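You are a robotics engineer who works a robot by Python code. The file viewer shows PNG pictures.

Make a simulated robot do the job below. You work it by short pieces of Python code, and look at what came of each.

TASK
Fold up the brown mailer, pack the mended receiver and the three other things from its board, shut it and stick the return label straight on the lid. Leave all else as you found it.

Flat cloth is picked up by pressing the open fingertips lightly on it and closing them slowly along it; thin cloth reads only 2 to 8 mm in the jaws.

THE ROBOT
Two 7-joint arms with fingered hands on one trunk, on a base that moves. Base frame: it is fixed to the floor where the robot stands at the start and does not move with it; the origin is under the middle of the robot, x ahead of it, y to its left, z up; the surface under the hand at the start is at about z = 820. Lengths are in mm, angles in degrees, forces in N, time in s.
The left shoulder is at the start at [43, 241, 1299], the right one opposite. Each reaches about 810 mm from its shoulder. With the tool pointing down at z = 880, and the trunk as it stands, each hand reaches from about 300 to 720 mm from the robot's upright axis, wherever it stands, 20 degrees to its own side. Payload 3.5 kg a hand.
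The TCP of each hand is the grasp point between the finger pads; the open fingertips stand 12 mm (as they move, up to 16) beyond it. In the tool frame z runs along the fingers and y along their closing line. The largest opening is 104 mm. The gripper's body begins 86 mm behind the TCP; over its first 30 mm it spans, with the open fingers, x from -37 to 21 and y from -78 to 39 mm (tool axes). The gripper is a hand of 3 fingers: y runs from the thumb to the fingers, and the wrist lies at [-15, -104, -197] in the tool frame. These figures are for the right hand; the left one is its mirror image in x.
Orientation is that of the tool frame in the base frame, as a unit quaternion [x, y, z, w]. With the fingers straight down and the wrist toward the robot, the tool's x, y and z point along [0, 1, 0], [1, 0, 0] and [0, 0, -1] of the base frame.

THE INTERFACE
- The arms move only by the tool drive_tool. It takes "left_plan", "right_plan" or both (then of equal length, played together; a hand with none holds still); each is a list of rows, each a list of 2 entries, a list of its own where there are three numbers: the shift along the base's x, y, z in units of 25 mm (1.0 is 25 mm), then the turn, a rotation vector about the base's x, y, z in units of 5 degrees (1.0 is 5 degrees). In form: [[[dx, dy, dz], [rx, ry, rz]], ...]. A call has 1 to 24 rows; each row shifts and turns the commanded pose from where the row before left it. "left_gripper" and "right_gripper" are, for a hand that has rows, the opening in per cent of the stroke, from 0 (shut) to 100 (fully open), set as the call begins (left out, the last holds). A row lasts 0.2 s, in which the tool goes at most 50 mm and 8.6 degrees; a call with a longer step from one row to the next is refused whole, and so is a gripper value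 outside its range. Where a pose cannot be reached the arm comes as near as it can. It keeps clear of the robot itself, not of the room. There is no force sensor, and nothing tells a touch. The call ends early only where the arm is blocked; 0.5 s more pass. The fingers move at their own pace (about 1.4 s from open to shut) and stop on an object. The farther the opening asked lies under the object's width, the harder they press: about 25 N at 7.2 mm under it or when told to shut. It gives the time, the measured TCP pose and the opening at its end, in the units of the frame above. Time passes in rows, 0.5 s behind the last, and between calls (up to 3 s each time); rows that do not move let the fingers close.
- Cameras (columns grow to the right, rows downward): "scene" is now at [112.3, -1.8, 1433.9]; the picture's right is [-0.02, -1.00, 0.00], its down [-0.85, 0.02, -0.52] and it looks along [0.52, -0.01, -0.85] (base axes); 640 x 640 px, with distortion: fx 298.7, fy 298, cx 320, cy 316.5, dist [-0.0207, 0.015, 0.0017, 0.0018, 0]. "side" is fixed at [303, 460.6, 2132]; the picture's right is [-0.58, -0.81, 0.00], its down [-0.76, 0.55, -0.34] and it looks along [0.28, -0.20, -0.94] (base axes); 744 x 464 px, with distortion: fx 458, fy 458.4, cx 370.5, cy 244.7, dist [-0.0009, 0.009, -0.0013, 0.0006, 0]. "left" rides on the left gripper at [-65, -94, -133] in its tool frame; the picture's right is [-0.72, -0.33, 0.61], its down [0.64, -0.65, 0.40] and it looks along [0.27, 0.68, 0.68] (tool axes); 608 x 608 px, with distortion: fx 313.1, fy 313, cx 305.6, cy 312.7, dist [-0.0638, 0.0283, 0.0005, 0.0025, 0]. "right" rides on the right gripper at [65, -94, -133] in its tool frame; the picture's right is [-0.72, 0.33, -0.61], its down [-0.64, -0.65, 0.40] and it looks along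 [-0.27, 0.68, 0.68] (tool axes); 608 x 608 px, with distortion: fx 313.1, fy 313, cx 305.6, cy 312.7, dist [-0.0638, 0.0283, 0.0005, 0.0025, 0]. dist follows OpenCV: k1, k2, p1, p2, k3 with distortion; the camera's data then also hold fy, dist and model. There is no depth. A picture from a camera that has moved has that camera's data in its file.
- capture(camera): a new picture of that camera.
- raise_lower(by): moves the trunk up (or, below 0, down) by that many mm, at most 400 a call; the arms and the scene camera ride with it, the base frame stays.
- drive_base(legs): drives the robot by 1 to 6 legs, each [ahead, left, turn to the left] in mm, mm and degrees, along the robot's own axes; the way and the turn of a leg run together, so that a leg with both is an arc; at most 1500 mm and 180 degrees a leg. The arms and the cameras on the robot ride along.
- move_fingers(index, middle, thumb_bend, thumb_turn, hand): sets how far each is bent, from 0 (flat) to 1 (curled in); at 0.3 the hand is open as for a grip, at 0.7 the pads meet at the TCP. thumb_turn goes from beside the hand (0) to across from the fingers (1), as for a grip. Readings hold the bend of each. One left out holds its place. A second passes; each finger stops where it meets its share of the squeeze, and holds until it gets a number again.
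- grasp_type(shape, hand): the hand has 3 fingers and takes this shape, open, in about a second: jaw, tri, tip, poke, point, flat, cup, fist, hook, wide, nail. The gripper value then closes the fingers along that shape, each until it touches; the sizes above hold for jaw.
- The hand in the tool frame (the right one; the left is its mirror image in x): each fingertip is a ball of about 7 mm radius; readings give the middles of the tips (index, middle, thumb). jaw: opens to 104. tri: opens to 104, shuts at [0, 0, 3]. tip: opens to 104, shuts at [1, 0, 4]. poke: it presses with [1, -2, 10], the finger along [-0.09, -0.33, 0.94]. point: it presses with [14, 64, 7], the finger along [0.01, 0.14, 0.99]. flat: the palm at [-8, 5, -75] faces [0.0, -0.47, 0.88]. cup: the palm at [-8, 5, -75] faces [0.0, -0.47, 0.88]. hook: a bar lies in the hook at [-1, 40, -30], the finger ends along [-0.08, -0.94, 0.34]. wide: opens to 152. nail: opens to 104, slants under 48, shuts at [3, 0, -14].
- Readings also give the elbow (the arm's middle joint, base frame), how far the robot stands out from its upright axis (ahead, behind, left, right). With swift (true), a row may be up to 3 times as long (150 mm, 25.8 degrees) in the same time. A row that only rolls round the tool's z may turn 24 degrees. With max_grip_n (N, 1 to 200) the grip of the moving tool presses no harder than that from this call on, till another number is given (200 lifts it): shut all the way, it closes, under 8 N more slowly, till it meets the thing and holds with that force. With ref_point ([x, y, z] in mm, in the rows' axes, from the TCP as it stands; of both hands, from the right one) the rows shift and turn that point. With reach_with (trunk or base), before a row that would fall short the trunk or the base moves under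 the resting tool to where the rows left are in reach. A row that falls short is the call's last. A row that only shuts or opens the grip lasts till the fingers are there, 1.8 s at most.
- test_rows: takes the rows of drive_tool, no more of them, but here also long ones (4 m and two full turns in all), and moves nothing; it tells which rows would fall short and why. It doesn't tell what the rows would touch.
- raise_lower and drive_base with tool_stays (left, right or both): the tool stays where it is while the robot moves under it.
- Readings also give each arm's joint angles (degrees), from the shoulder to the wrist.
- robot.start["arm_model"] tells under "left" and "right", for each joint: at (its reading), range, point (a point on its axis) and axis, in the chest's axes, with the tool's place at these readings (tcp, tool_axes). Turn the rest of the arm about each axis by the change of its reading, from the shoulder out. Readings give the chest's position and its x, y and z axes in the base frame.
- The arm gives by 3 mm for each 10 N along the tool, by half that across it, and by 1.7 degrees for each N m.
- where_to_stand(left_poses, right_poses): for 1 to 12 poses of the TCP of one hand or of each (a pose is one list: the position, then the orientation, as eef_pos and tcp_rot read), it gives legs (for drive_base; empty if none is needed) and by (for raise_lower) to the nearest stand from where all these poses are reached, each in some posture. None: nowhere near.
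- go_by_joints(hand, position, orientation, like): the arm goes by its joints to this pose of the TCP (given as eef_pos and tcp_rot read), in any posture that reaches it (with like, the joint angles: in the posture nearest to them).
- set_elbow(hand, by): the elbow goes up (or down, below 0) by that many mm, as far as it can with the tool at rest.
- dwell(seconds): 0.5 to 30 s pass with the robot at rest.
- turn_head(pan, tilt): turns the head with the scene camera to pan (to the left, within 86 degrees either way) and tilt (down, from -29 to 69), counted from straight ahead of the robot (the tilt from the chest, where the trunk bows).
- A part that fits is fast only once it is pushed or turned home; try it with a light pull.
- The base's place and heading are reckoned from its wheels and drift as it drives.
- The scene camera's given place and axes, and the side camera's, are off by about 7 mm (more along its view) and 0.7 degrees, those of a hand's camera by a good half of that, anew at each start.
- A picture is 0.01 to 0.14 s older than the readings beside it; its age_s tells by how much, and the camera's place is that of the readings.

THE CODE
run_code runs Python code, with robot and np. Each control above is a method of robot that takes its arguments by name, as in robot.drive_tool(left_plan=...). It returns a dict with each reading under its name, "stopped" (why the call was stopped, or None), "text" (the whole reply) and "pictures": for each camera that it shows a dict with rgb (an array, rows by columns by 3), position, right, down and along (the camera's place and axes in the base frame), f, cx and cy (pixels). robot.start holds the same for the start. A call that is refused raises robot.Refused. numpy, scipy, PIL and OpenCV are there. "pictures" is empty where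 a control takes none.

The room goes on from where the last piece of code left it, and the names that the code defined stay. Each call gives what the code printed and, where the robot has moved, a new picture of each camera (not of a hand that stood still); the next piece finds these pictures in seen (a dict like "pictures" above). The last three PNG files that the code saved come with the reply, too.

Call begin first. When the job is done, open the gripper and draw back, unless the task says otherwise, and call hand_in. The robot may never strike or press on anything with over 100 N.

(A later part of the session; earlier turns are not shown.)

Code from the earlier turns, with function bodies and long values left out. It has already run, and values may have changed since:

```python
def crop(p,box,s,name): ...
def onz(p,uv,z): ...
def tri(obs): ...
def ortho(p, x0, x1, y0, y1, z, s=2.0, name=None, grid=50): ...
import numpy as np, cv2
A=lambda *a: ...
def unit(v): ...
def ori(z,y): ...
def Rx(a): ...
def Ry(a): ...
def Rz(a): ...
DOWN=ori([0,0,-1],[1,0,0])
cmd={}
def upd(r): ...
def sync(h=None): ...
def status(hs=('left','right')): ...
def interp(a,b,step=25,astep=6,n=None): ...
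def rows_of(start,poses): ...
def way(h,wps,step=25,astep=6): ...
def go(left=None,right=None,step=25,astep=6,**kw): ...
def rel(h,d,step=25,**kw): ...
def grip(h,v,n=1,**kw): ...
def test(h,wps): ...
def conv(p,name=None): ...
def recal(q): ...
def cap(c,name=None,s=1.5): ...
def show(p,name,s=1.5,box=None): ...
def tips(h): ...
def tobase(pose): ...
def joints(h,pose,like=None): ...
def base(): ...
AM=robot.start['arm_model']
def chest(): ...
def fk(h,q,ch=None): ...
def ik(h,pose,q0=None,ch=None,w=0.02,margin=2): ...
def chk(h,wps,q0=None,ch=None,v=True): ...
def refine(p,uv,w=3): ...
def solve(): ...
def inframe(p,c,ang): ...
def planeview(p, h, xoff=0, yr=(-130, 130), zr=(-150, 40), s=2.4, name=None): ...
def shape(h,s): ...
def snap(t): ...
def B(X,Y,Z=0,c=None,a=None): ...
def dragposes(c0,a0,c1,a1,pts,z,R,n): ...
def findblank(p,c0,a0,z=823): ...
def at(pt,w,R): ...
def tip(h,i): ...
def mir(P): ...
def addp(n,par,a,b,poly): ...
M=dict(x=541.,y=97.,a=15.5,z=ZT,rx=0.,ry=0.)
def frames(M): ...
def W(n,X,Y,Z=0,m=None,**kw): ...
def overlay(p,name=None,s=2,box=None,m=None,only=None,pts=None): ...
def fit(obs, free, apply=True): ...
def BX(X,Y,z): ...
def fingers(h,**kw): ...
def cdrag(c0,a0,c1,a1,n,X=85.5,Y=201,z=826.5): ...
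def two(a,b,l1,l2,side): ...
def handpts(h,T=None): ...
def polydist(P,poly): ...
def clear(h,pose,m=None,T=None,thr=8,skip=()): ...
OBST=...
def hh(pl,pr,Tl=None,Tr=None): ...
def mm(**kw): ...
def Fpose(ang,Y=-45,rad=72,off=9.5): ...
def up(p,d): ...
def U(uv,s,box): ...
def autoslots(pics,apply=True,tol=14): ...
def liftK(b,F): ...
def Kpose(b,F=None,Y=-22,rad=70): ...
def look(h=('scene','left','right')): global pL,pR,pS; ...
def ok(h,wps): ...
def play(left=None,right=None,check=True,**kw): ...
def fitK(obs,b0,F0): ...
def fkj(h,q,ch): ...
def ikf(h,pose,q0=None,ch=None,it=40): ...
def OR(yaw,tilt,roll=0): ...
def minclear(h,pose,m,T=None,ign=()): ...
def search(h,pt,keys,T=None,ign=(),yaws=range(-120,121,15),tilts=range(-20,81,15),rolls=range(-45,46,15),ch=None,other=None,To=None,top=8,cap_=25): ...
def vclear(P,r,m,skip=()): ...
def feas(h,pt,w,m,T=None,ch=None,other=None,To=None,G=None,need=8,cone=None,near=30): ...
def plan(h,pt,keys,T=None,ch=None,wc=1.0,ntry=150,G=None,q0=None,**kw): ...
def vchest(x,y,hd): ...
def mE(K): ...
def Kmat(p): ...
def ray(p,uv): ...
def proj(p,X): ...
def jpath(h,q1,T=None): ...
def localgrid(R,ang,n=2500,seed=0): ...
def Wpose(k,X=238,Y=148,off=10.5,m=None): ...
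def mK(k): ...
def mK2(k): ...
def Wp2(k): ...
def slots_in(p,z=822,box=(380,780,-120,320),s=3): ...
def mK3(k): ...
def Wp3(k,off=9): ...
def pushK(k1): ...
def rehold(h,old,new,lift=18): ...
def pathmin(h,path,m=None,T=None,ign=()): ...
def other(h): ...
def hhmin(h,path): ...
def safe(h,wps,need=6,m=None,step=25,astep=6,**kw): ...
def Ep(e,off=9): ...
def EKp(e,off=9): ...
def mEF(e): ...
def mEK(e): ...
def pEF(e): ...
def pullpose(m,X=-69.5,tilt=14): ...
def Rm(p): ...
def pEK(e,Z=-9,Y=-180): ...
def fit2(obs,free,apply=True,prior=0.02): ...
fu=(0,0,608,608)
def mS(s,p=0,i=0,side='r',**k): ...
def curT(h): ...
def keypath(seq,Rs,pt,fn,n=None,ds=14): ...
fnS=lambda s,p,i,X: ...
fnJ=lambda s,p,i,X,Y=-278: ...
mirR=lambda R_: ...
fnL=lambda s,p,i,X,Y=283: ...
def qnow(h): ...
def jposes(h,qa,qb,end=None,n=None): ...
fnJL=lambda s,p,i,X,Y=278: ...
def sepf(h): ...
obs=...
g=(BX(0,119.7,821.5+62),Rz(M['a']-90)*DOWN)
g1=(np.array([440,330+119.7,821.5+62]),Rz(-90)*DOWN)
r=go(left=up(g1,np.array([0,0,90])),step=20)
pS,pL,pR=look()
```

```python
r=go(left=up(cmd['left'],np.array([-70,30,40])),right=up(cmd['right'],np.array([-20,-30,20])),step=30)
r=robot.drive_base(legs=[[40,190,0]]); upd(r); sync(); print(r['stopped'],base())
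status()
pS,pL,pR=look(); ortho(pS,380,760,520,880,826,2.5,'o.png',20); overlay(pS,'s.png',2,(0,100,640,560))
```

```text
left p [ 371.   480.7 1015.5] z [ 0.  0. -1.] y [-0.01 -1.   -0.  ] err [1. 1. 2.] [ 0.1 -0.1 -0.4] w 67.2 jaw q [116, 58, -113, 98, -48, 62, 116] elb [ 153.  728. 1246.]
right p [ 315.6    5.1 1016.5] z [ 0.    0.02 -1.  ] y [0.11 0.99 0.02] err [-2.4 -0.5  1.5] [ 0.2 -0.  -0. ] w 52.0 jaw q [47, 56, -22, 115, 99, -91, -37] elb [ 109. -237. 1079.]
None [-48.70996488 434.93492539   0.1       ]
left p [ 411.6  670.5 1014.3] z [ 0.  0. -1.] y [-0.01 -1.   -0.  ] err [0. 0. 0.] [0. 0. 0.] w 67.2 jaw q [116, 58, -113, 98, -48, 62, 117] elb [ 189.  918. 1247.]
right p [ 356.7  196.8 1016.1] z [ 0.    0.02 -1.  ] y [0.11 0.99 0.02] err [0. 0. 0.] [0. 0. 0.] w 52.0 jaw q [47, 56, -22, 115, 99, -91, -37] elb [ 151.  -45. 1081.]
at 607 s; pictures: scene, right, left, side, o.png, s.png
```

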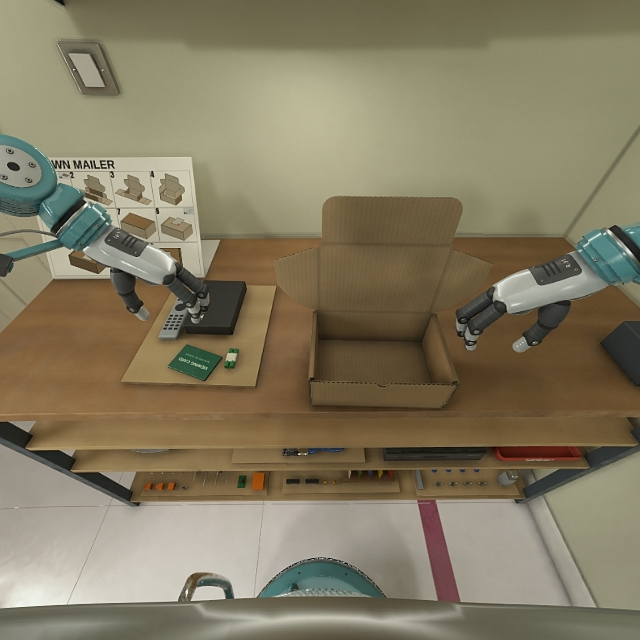

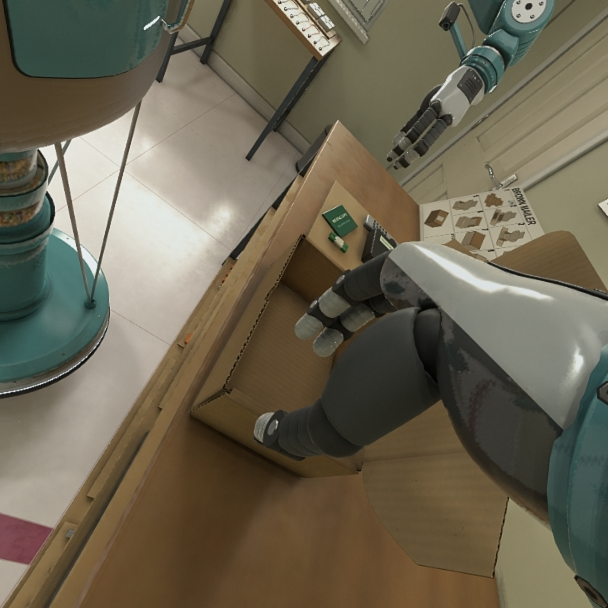

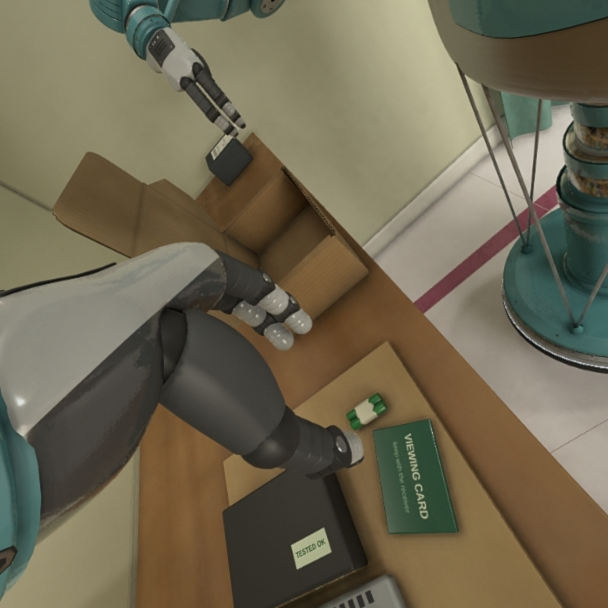

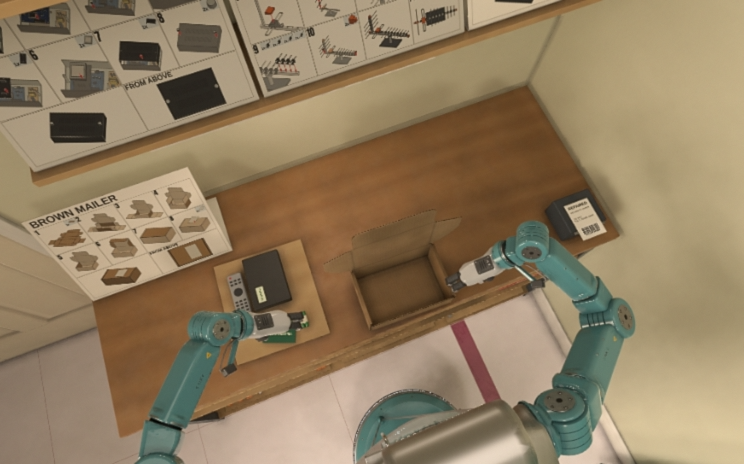

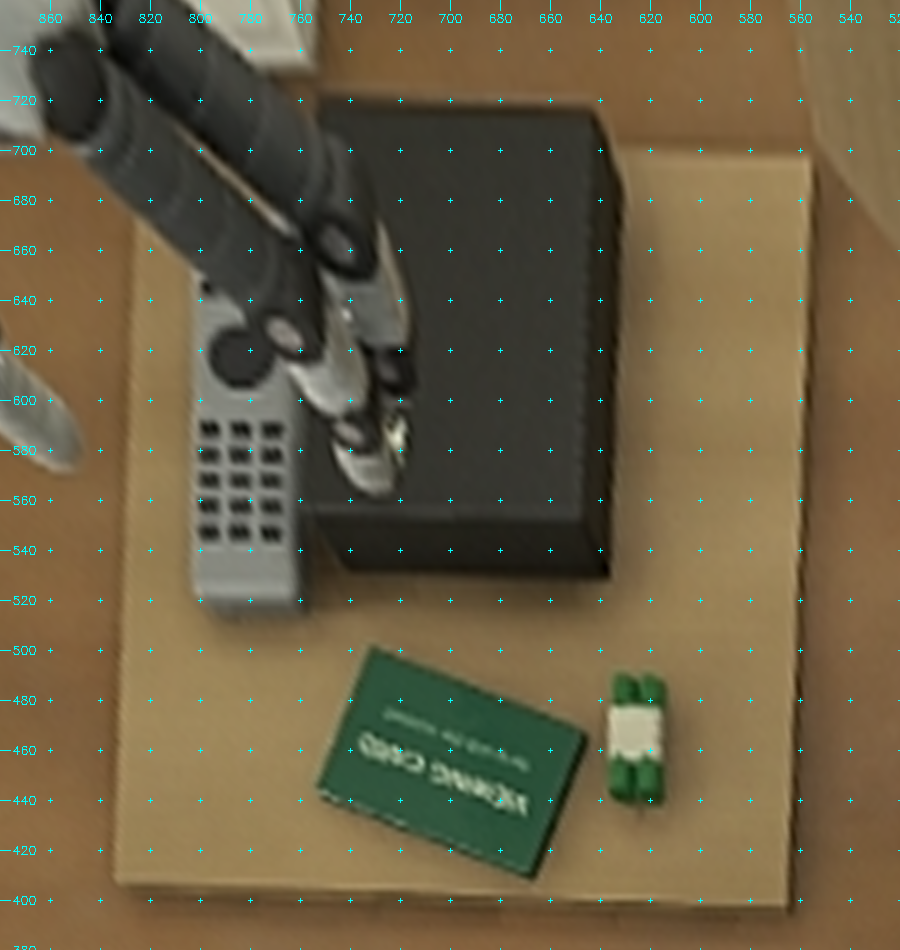

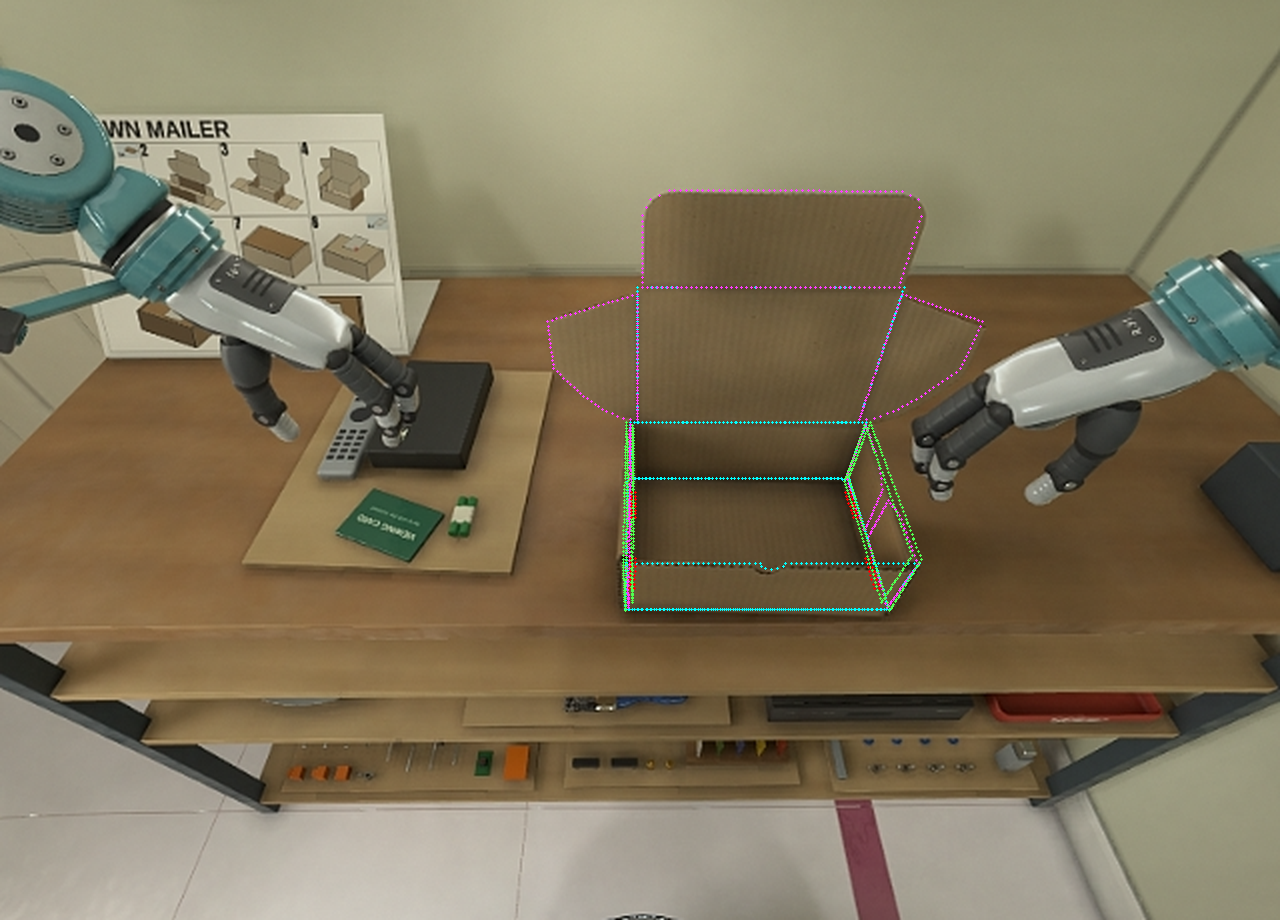

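```python
pL0=pL; pS0=pS
r=go(left=(np.array([560,730,990.]),Rz(-90)*DOWN),step=30); pL1=cap('left'); show(pL1,'l1.png',1.5)
r=go(left=(np.array([470,800,960.]),Rz(-45)*Ry(-10)*DOWN),step=30); pL2=cap('left'); show(pL2,'l2.png',1.5)
pS1=cap('scene'); show(pS1,'s.png',5,(110,260,290,400))
```

```text
left p [559.7 729.7 988.8] z [-0.   -0.01 -1.  ] y [ 0.   -1.    0.01] err [-0.3 -0.3 -1.2] [-0.5  0.2  0.1] w 67.2 jaw q [99, 26, -106, 21, -38, 90, 84] elb [ 304.  784. 1197.]
left p [470.4 800.9 960. ] z [ 0.12 -0.13 -0.98] y [ 0.7  -0.69  0.18] err [ 0.4  0.9 -0. ] [-0.2 -0.1  0.2] w 67.2 jaw q [110, 75, -117, 94, -53, 36, 132] elb [ 118.  961. 1209.]
at 611 s; pictures: scene, left, side, l1.png, l2.png, s.png
```

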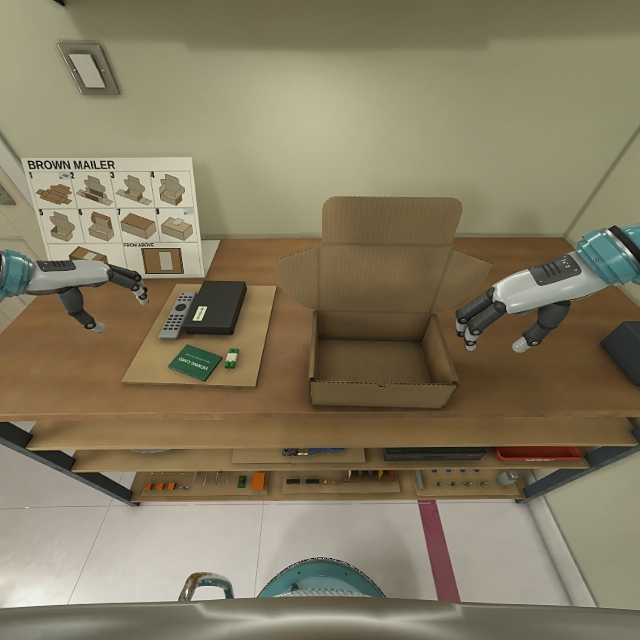

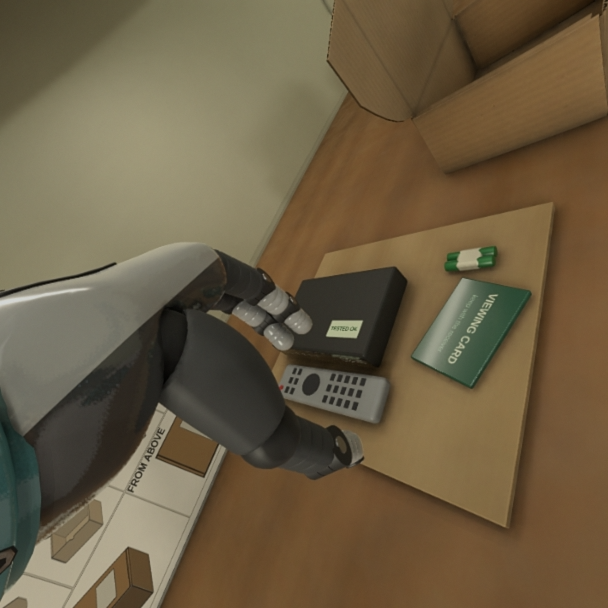

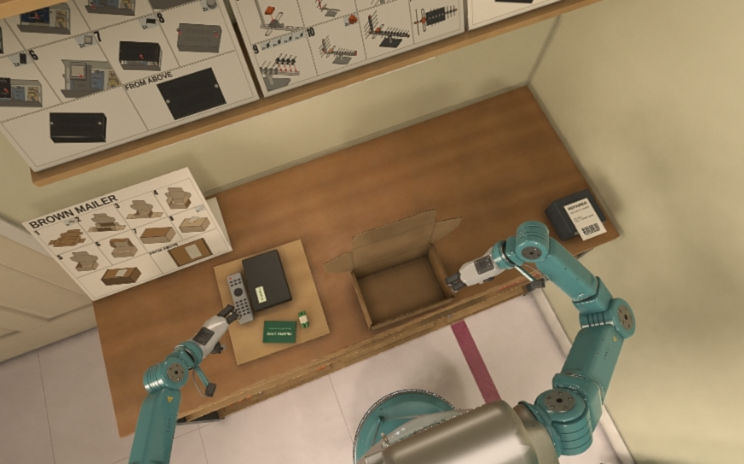

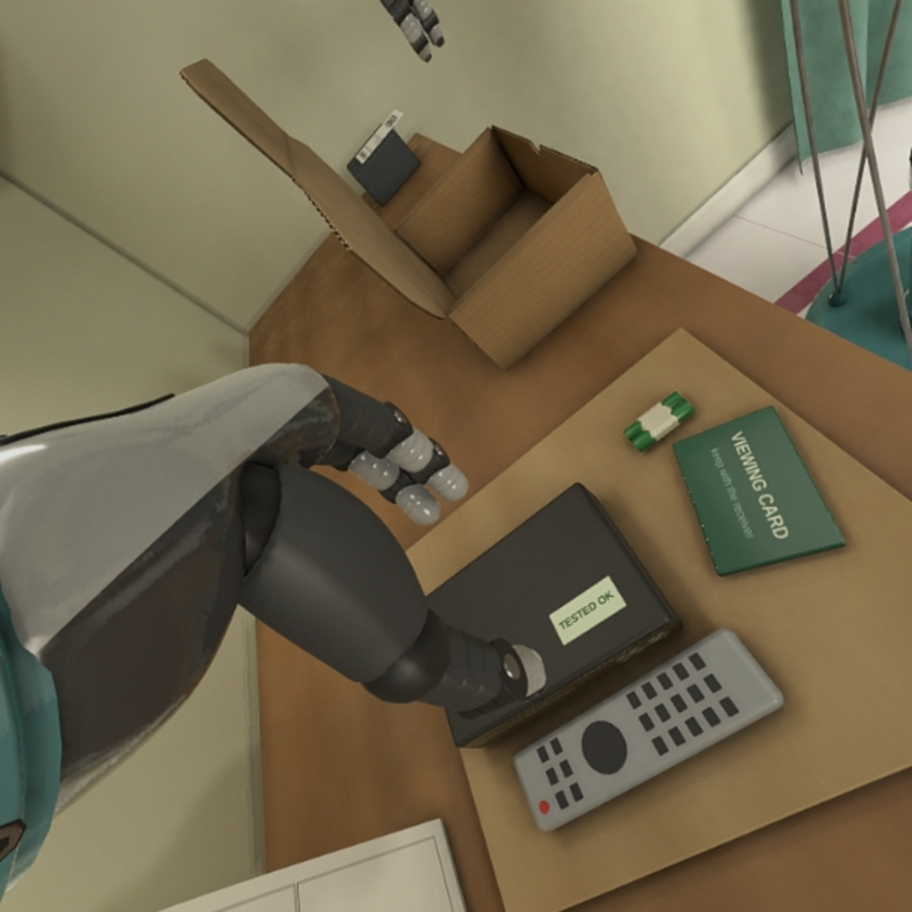

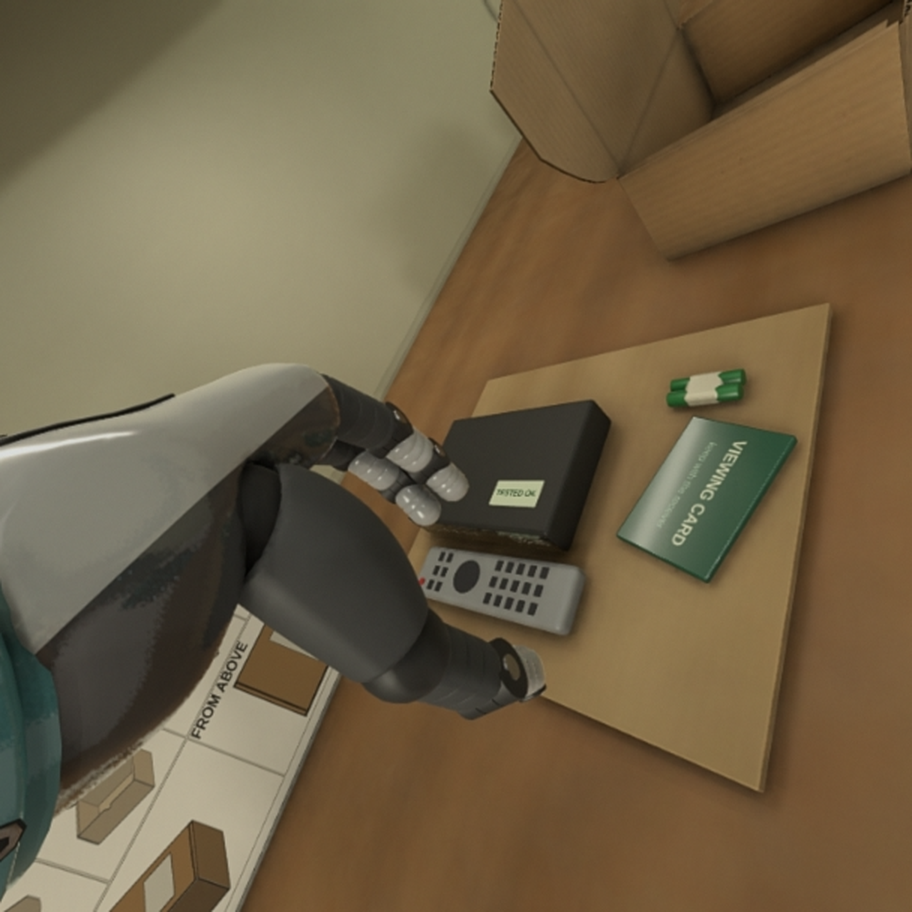

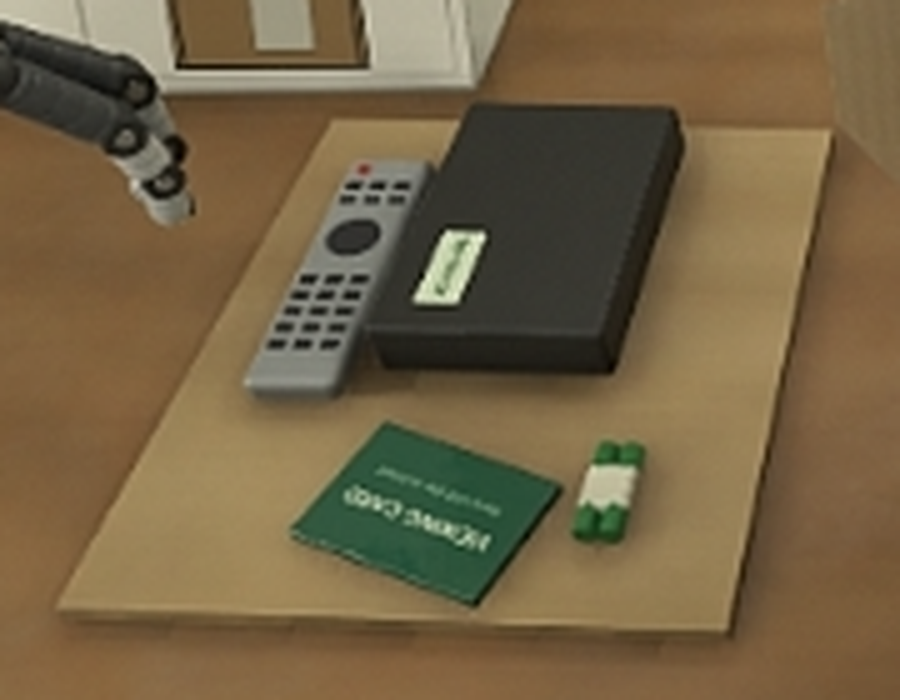

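```python
b1=(280,200,600,580); b2=(260,190,570,450); b0=(210,330,480,608)
show(pL1,'l1.png',3,b1); show(pL2,'l2.png',3.5,b2); show(pL0,'l0.png',3.5,b0)
```

```text
at 611 s; pictures: l1.png, l2.png, l0.png
```

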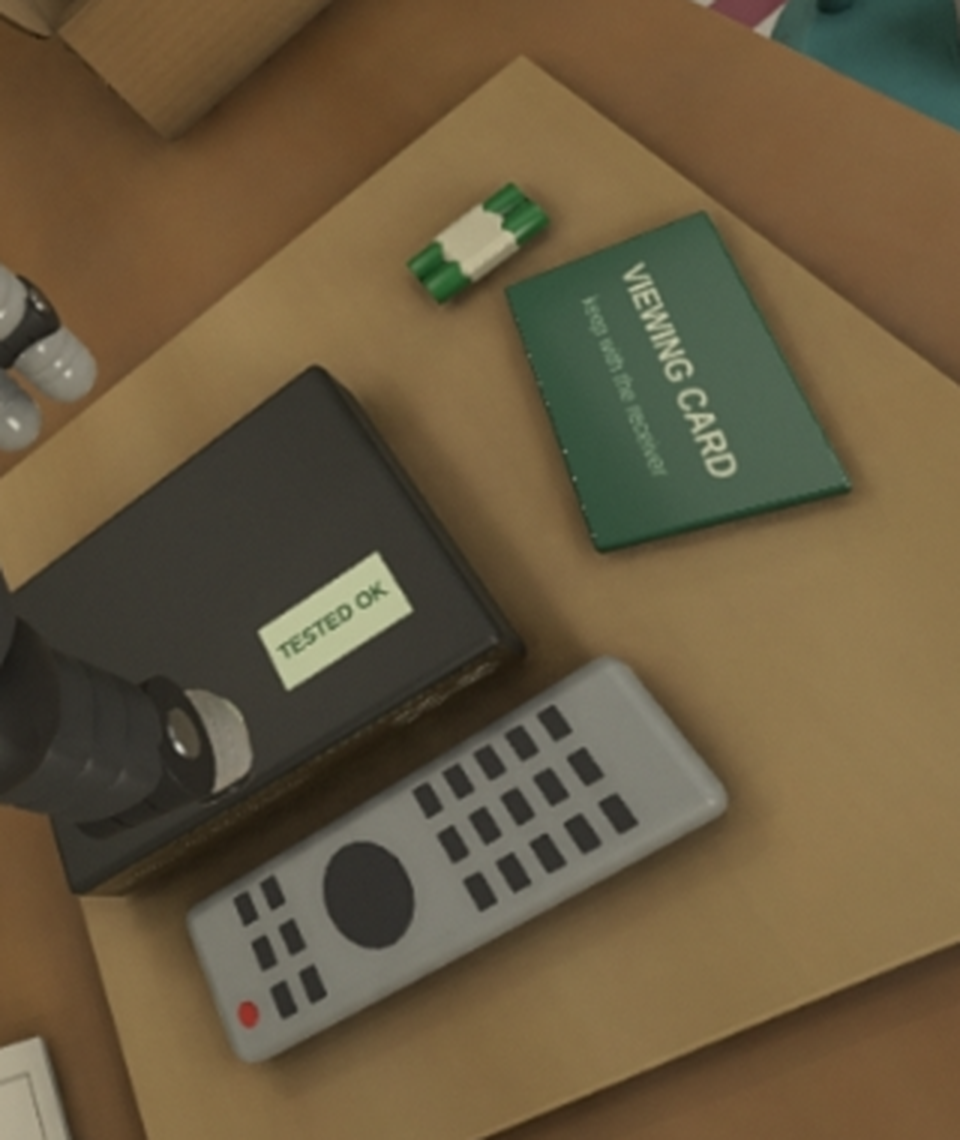

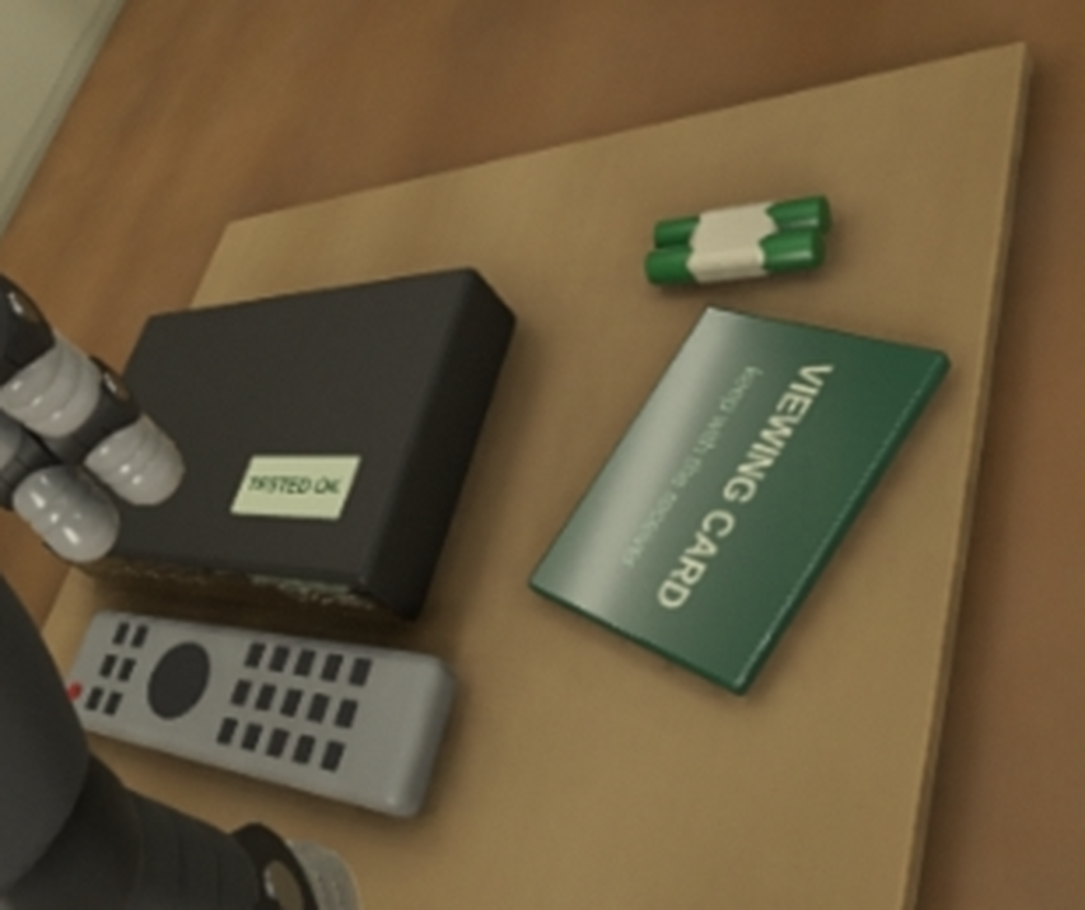

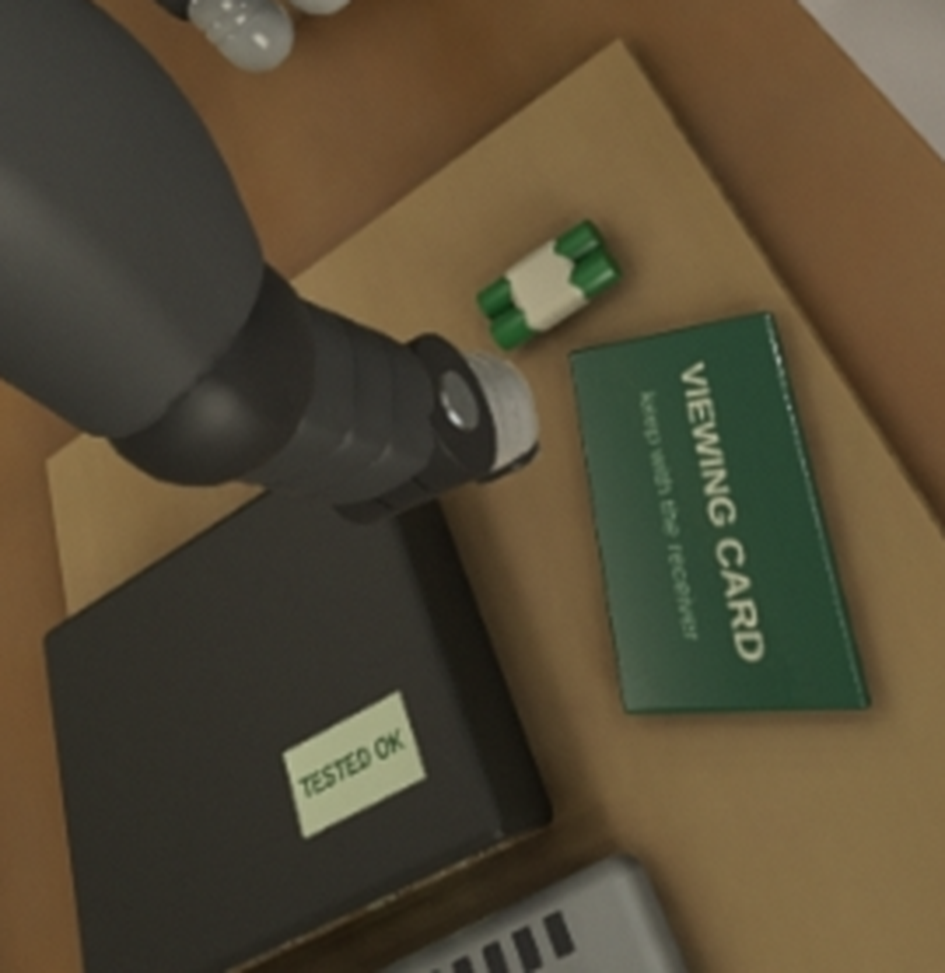

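```python
bs=(110,260,290,400)
def T3(a=None,b=None,c=None,s=None):
    o=[]
    if a: o.append((pL0,U(a,3.5,b0)))
    if b: o.append((pL1,U(b,3,b1)))
    if c: o.append((pL2,U(c,3.5,b2)))
    if s: o.append((pS1,U(s,5,bs)))
    X=tri(o); X=X[0] if isinstance(X,tuple) else X
    return np.round(X,1),[round(float(np.linalg.norm(np.array(proj(p,X)).ravel()[:2]-uv)),1) for p,uv in o]
for n,k in dict(board_fr=((620,40),(521,56),(1023,42),(731,629)),
  lab1=((400,691),(377,551),(360,457),(460,305)),lab2=((426,776),(413,611),(341,518),(413,303)),lab3=((305,838),(288,690),(231,513),(447,229)),
  rec_fr=(None,(315,364),(470,267),(604,335)),rec_fl=((497,835),(503,643),(365,583),(368,330)),rec_br=((46,636),None,(150,316),(674,107)),rec_bl=(None,(72,890),None,(472,104)),
  rec_fl_bot=((552,820),(524,653),(413,619),(382,367)),rec_fr_bot=(None,None,(516,321),(614,375)),
  card_br=((570,353),(506,288),(711,307),(562,483)),card_fr=((768,313),(705,211),(944,353),(478,600)),card_fl=((864,704),(848,483),(740,684),(290,531)),card_bl=((624,708),(596,544),(531,578),(388,421)),
  rem_red=(None,(248,1014),(74,691),(364,169)),rem_pad=(None,(368,894),(179,680),(353,237)),rem_key=((560,933),(555,722),(361,672),(330,345)),
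  bat=((545,283),(474,237),(732,232),(609,484))).items():
    print(n,*T3(*k))
```

```text
board_fr [397.7 564.3 825.6] [0.2, 0.7, 0.5, 0.6]
lab1 [544.1 701.5 855.5] [0.6, 0.2, 0.6, 0.1]
lab2 [544.4 721.9 855.9] [1.2, 0.6, 0.8, 0.3]
lab3 [588.8 720.1 856.4] [1.2, 0.6, 0.9, 0.8]
rec_fr [526.8 634.6 854.2] [0.9, 0.8, 0.3]
rec_fl [531.3 739.9 852.4] [2.2, 2.0, 0.6, 0.1]
rec_br [678.  629.8 856.2] [1.2, 0.2, 0.5]
rec_bl [681.7 733.6 856.9] [0.4, 0.2]
rec_fl_bot [529.7 739.9 829.8] [0.9, 0.8, 0.6, 0.3]
rec_fr_bot [526.9 635.5 826.8] [0.3, 0.2]
card_br [463.2 643.4 831.7] [0.6, 0.4, 1.0, 0.3]
card_fr [407.4 664.9 830.7] [0.1, 1.4, 0.8, 0.7]
card_fl [439.7 749.3 831.6] [1.1, 0.1, 1.2, 0.2]
card_bl [495.9 726.7 832.1] [0.5, 0.4, 0.8, 0.3]
rem_red [648.  782.6 842.4] [0.3, 0.7, 0.4]
rem_pad [600.2 772.5 841.9] [0.4, 0.7, 0.3]
rem_key [532.9 760.9 840.8] [1.4, 0.3, 0.7, 0.2]
bat [458.9 622.3 836.1] [0.5, 0.5, 0.4, 0.6]
at 611 s; pictures: none, as the robot has not moved
```

```python
ortho(pL1,490,700,610,820,841,4.5,'o1.png',10)
ortho(pL1,490,700,610,820,856,4.5,'o2.png',10)
ortho(pL0,390,520,590,770,833,5,'o3.png',10)
```

```text
at 611 s; pictures: o1.png, o2.png, o3.png
```

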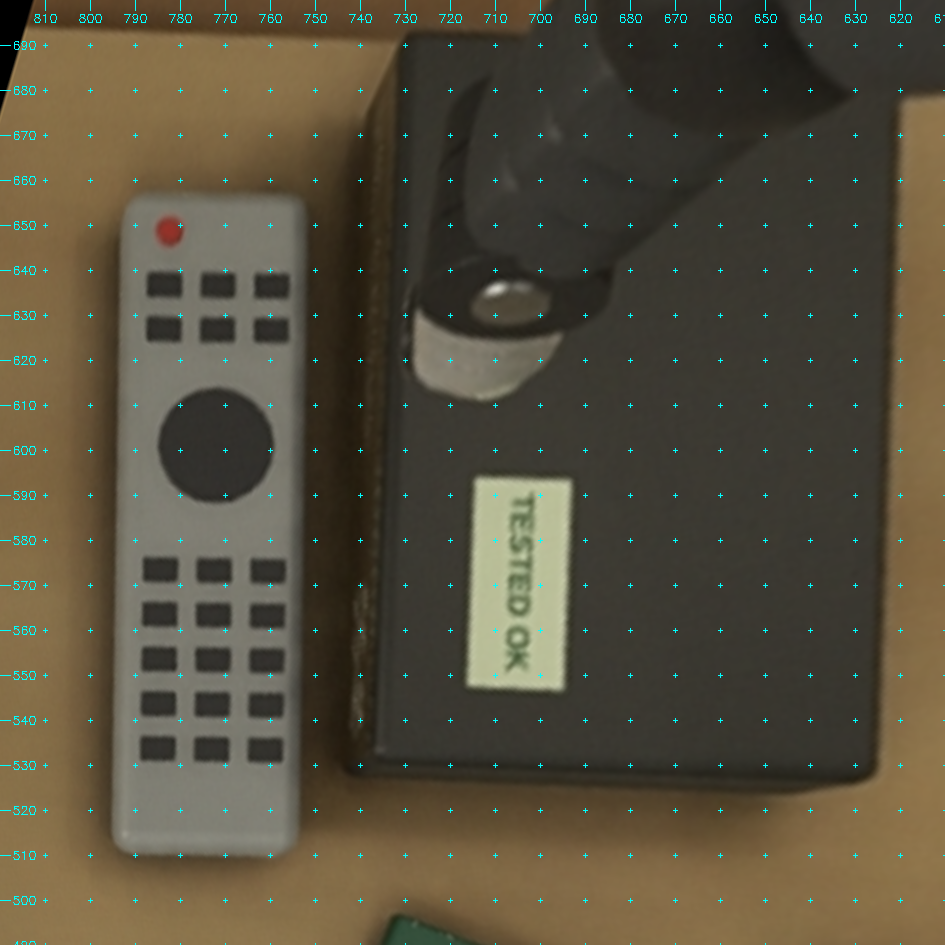

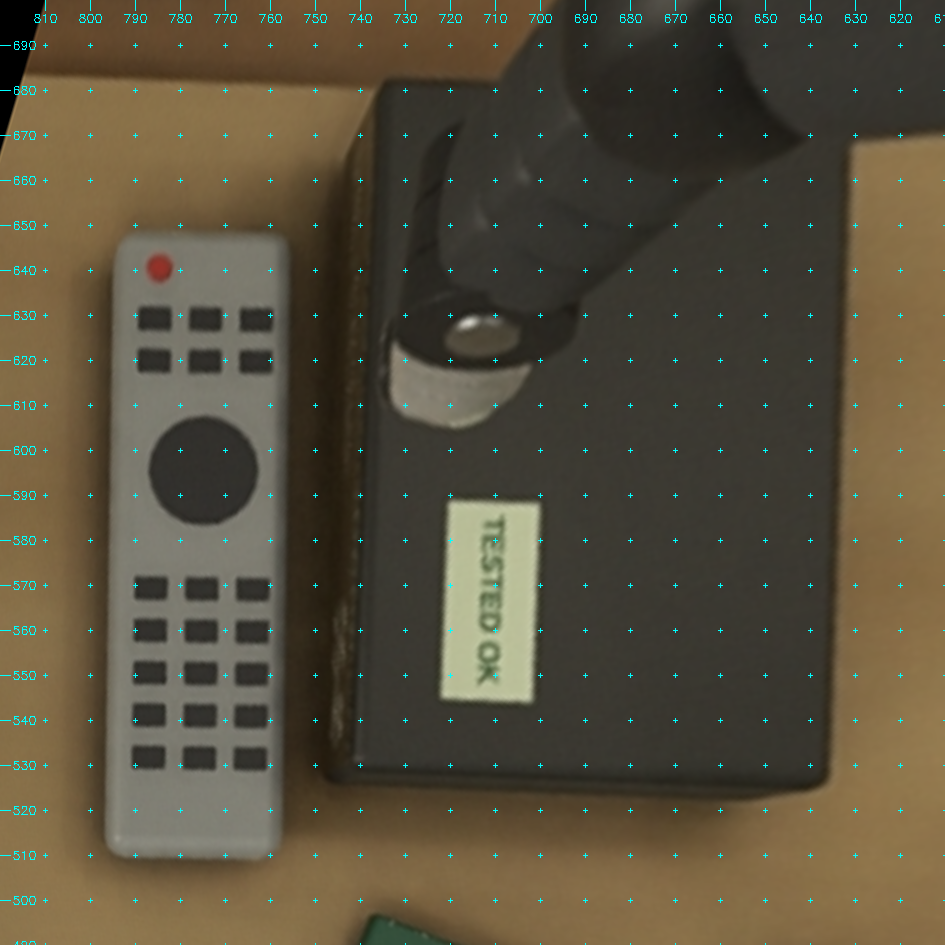

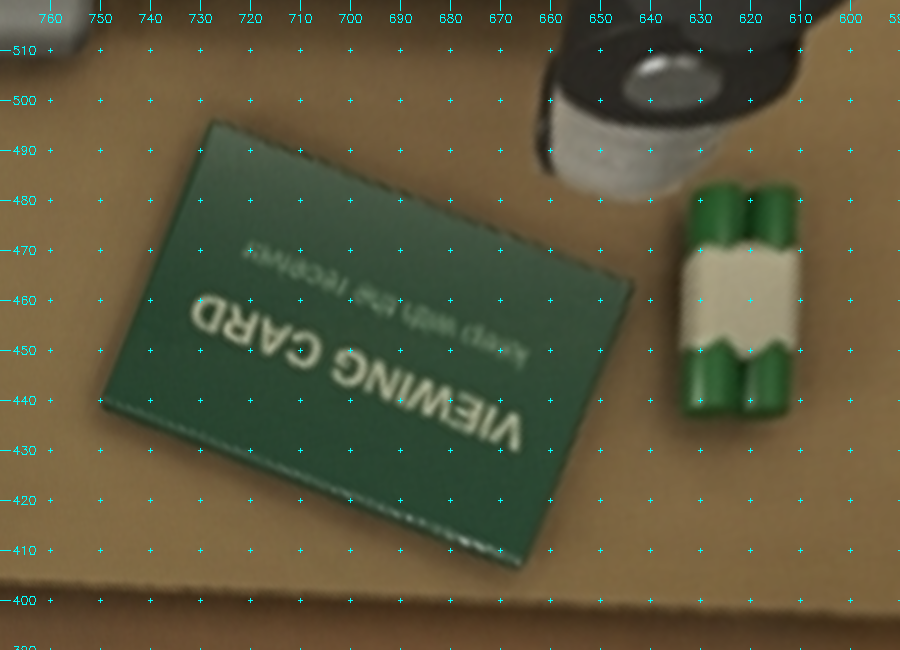

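```python
REC=dict(c=np.array([604.3,685.3]),a=-2.2,L=154,Wd=106.5,top=856)
REM=dict(c=np.array([584.,773.3]),a=-0.9,L=144,Wd=41,top=842)
CRD=dict(c=np.array([451.5,696.1]),a=-21.3,L=90,Wd=60.5,top=831.6)
BAT=dict(c=np.array([460.,622]),a=-2,L=45,Wd=22,top=836.3)
q0=qnow('left'); print(q0, AM['left'].keys() if isinstance(AM['left'],dict) else type(AM['left']))
try: print([j['range'] for j in AM['left']['joints']])
except Exception as e: print(AM['left'])
pick=(np.array([604,675,843.]),Rz(-92)*DOWN); place=(np.array([436,330,840.]),DOWN)
for bx_,by_ in [(0,435),(30,435),(30,400),(50,435)]:
    ch=vchest(bx_,by_,0); print(bx_,by_)
    for qs in (q0,np.array([40,40,-60,70,-140,60,50.]),np.array([50,40,-60,70,130,-60,-50.])):
        o=ikf('left',pick,q0=qs,ch=ch); q=o[0]; s_='  pick %s %.1f'%(np.round(q),o[1])
        for t in np.linspace(0,1,12)[1:]:
            p=(pick[0]+(place[0]-pick[0])*t+np.array([0,0,110*np.sin(np.pi*t)]),Rz(-92*(1-t))*DOWN); o=ikf('left',p,q0=q,ch=ch); q=o[0]
        print(s_,'place',np.round(q),round(o[1],1),np.round(o[2][3]))
```

```text
[ 110.1   75.  -117.4   93.8  -52.9   36.1  131.4] dict_keys(['at', 'range', 'point', 'axis', 'slides', 'tcp', 'tool_axes'])
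{'at': [22.3, 28.78, -17.74, 143.81, 21.86, -114.34, 36.83], 'range': [[-66.0, 170.0], [-23.0, 147.0], [-147.0, 147.0], [2.0, 144.0], [-164.0, 164.0], [-115.0, 115.0], [-172.0, 172.0]], 'point': [[20.0, 173.5, 0.0], [20.0, 240.5, 0.0], [50.1, 284.1, -73.4], [147.2, 378.0, -238.1], [200.0, 331.3, -176.4], [253.9, 227.9, -27.3], [289.7, 228.0, -69.0]], 'axis': [[0.0, -1.0, 0.0], [0.9252, 0.0, 0.3795], [-0.3326, -0.4814, 0.8109], [-0.1079, -0.8348, -0.5398], [-0.2847, 0.5462, -0.7878], [-0.4547, -0.8004, -0.3906], [-0.6515, -0.0001, 0.7586]], 'slides': [False, False, False, False, False, False, False], 'tcp': [370.7, 212.9, -217.5], 'tool_axes': [[0.0, 1.0, 0.0001], [0.998, 0.0, 0.0638], [0.0638, 0.0001, -0.998]]}
0 435
  pick [  84.   18. -108.   18.  -35.   76.   76.] 4.5 place [ 107.  -20. -131.   89.   61.  -62.  126.] 0.6 [ 340.  554. 1224.]
  pick [  75.   15.  -36.   18. -104.   86.   80.] 4.5 place [   6.  -18.  -15.  101. -161.   58.  169.] 146.7 [ 85. 577. 914.]
  pick [  78.   18.  -68.   18.  106.  -81. -100.] 4.5 place [ 68.  -5. -92.  89.  23. -92.  93.] 0.1 [ 324.  625. 1050.]
30 435
  pick [  88.   30. -110.   44.  -37.   66.   83.] 0.1 place [ 106.  -20. -129.   94.   59.  -67.  130.] 0.6 [ 370.  554. 1221.]
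  pick [  64.   23.  -35.   43. -102.   89.   92.] 0.2 place [  -1.  -18.  -16.  107. -161.   58.  169.] 148.8 [ 80. 577. 913.]
  pick [ 73.  30. -67.  43. 106. -78. -88.] 0.3 place [ 64.  -5. -91.  94.  20. -98.  94.] 0.1 [ 344.  625. 1035.]
30 400
  pick [  87.   31. -109.   38.  -36.   70.   79.] 0.3 place [ 113.  -20. -135.  101.   59.  -60.  138.] 0.1 [ 367.  521. 1252.]
  pick [  66.   25.  -35.   38. -101.   90.   87.] 0.2 place [  -2.  -16.  -13.  112. -161.   62.  169.] 139.7 [ 74. 553. 910.]
  pick [ 74.  31. -67.  38. 107. -81. -94.] 0.1 place [ 63.   2. -90. 101.  19. -99.  93.] 0.1 [ 344.  625. 1027.]
50 435
  pick [  90.   36. -111.   55.  -39.   61.   87.] 0.3 place [ 105.  -20. -127.   97.   57.  -71.  132.] 0.7 [ 391.  553. 1216.]
  pick [  58.   27.  -33.   55. -101.   90.   97.] 0.4 place [  -6.  -18.  -17.  110. -161.   57.  169.] 150.1 [ 77. 578. 915.]
  pick [ 70.  35. -67.  55. 106. -75. -83.] 0.2 place [  62.   -5.  -91.   97.   18. -101.   95.] 0.1 [ 357.  624. 1025.]
at 612 s; pictures: scene, side
```

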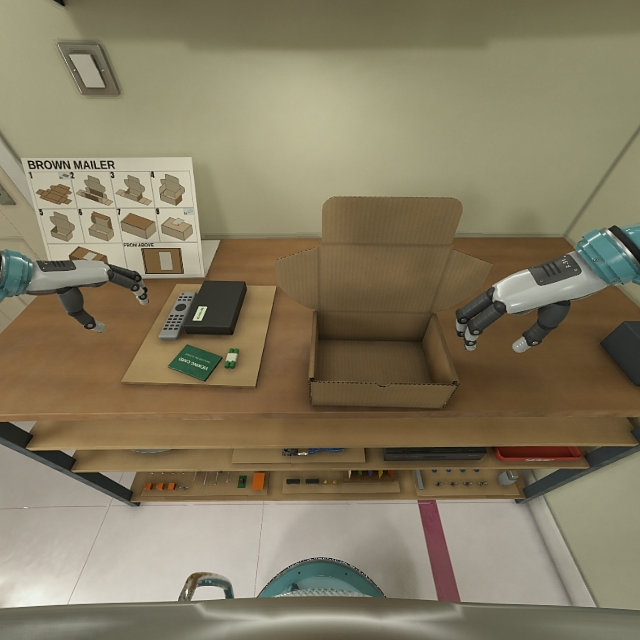

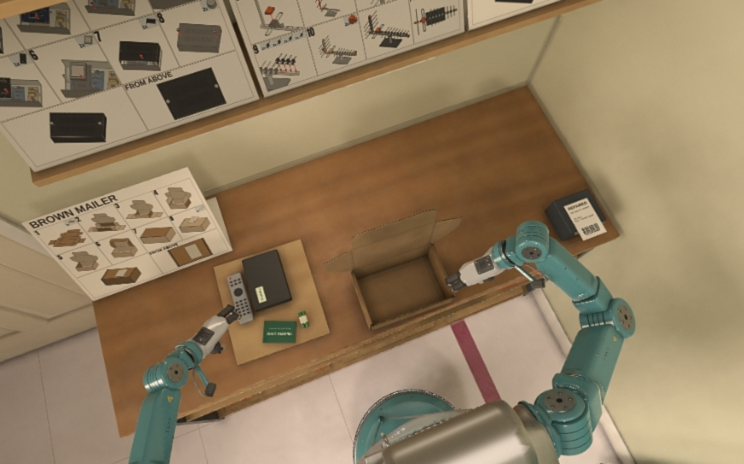

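```python
tgt=(np.array([440,740,1010.]),Rz(-70)*DOWN)
o=ikf('left',tgt,q0=np.array([73,40,-67,80,106,-78,-70.])); print(np.round(o[0]),o[1])
wp=jposes('left',q0,o[0],tgt)
for p in wp[::4]: print(np.round(p[0]),np.round(p[1].apply([0,0,1]),2))
OBST['card']=((735,745,820),(945,1140,1130)); OBST['recv']=((510,625,820),(690,797,858))
T65=curT('left')
print(pathmin('left',wp,T=T65)); jpath('left',o[0],T65)
```

```text
[ 77.  65. -60.  95. 107. -74. -44.] 0.07634384804345133
[486. 788. 976.] [ 0.21 -0.17 -0.96]
[ 547.  767. 1043.] [ 0.52 -0.25 -0.82]
[ 593.  785. 1092.] [ 0.71 -0.15 -0.69]
[ 616.  819. 1103.] [ 0.74  0.03 -0.68]
[ 611.  843. 1078.] [ 0.61  0.17 -0.77]
[ 579.  837. 1037.] [ 0.39  0.21 -0.9 ]
[ 524.  802. 1006.] [ 0.17  0.16 -0.97]
[ 458.  752. 1005.] [ 0.02  0.04 -1.  ]
(40, '')
hand min [335. 691. 949.] max [ 651.  909. 1207.] elb min [ 119.  941. 1158.]
at 612 s; pictures: none, as the robot has not moved
```

```python
r=joints('left',tgt,like=[float(v) for v in o[0]]); sync('left')
r=go(right=(np.array([300,90,1010.]),cmd['right'][1]),step=30)
r=robot.drive_base(legs=[[78,-40,0]]); upd(r); sync(); print(r['stopped'],base()); status()
r=shape('left','wide'); r=robot.dwell(seconds=1); upd(r); print(curT('left'),r['left_grip_width'])
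r=grip('left',82,n=4); TLW=curT('left'); print(TLW,r['left_grip_width'])
```

```text
left p [ 439.8  740.5 1011.9] z [ 0. -0. -1.] y [ 0.34 -0.94  0.  ] err [-0.2  0.5  1.9] [-0.  -0.3 -0.1] w 67.2 jaw q [76, 65, -59, 95, 107, -74, -45] elb [ 162.  940. 1159.]
right p [ 296.9   87.9 1008.1] z [ 0.    0.02 -1.  ] y [0.11 0.99 0.02] err [-3.1 -2.1 -1.9] [ 0.2 -0.1  0.1] w 52.0 jaw q [4, 75, 15, 116, 114, -87, -57] elb [  41.  -94. 1126.]
None [ 31.93452624 394.62765493   0.1       ]
left p [ 519.6  699.6 1010.5] z [ 0.  0. -1.] y [ 0.34 -0.94  0.  ] err [0. 0. 0.] [0. 0. 0.] w 67.2 jaw q [76, 65, -60, 95, 107, -74, -45] elb [ 239.  899. 1155.]
right p [ 375.8   46.4 1007.7] z [ 0.    0.02 -1.  ] y [0.12 0.99 0.02] err [0. 0. 0.] [0. 0. 0.] w 52.0 jaw q [5, 76, 14, 116, 114, -86, -57] elb [ 118. -138. 1128.]
wide [[-6.0, 81.3, -13.3], [11.2, 78.0, -10.3], [-0.5, -82.9, -13.6]] [0.15, 0.19, 0.0, 1.0] 149.8
[[ -6.1  83.  -14.5]
 [ 11.6  82.9 -13.2]
 [ -1.  -83.9 -15.2]] 151.4
left p [ 519.4  699.7 1010.8] z [ 0. -0. -1.] y [ 0.34 -0.94  0.  ] err [-0.2  0.   0.3] [-0.1 -0.  -0. ] w 124.3 wide q [76, 65, -60, 95, 107, -74, -45] elb [ 241.  899. 1158.]
[[ -6.5  68.8  -2.9]
 [ 10.8  68.9  -2.1]
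 [ -0.4 -70.1  -4.3]] 124.3
at 622 s; pictures: scene, right, left, side
```

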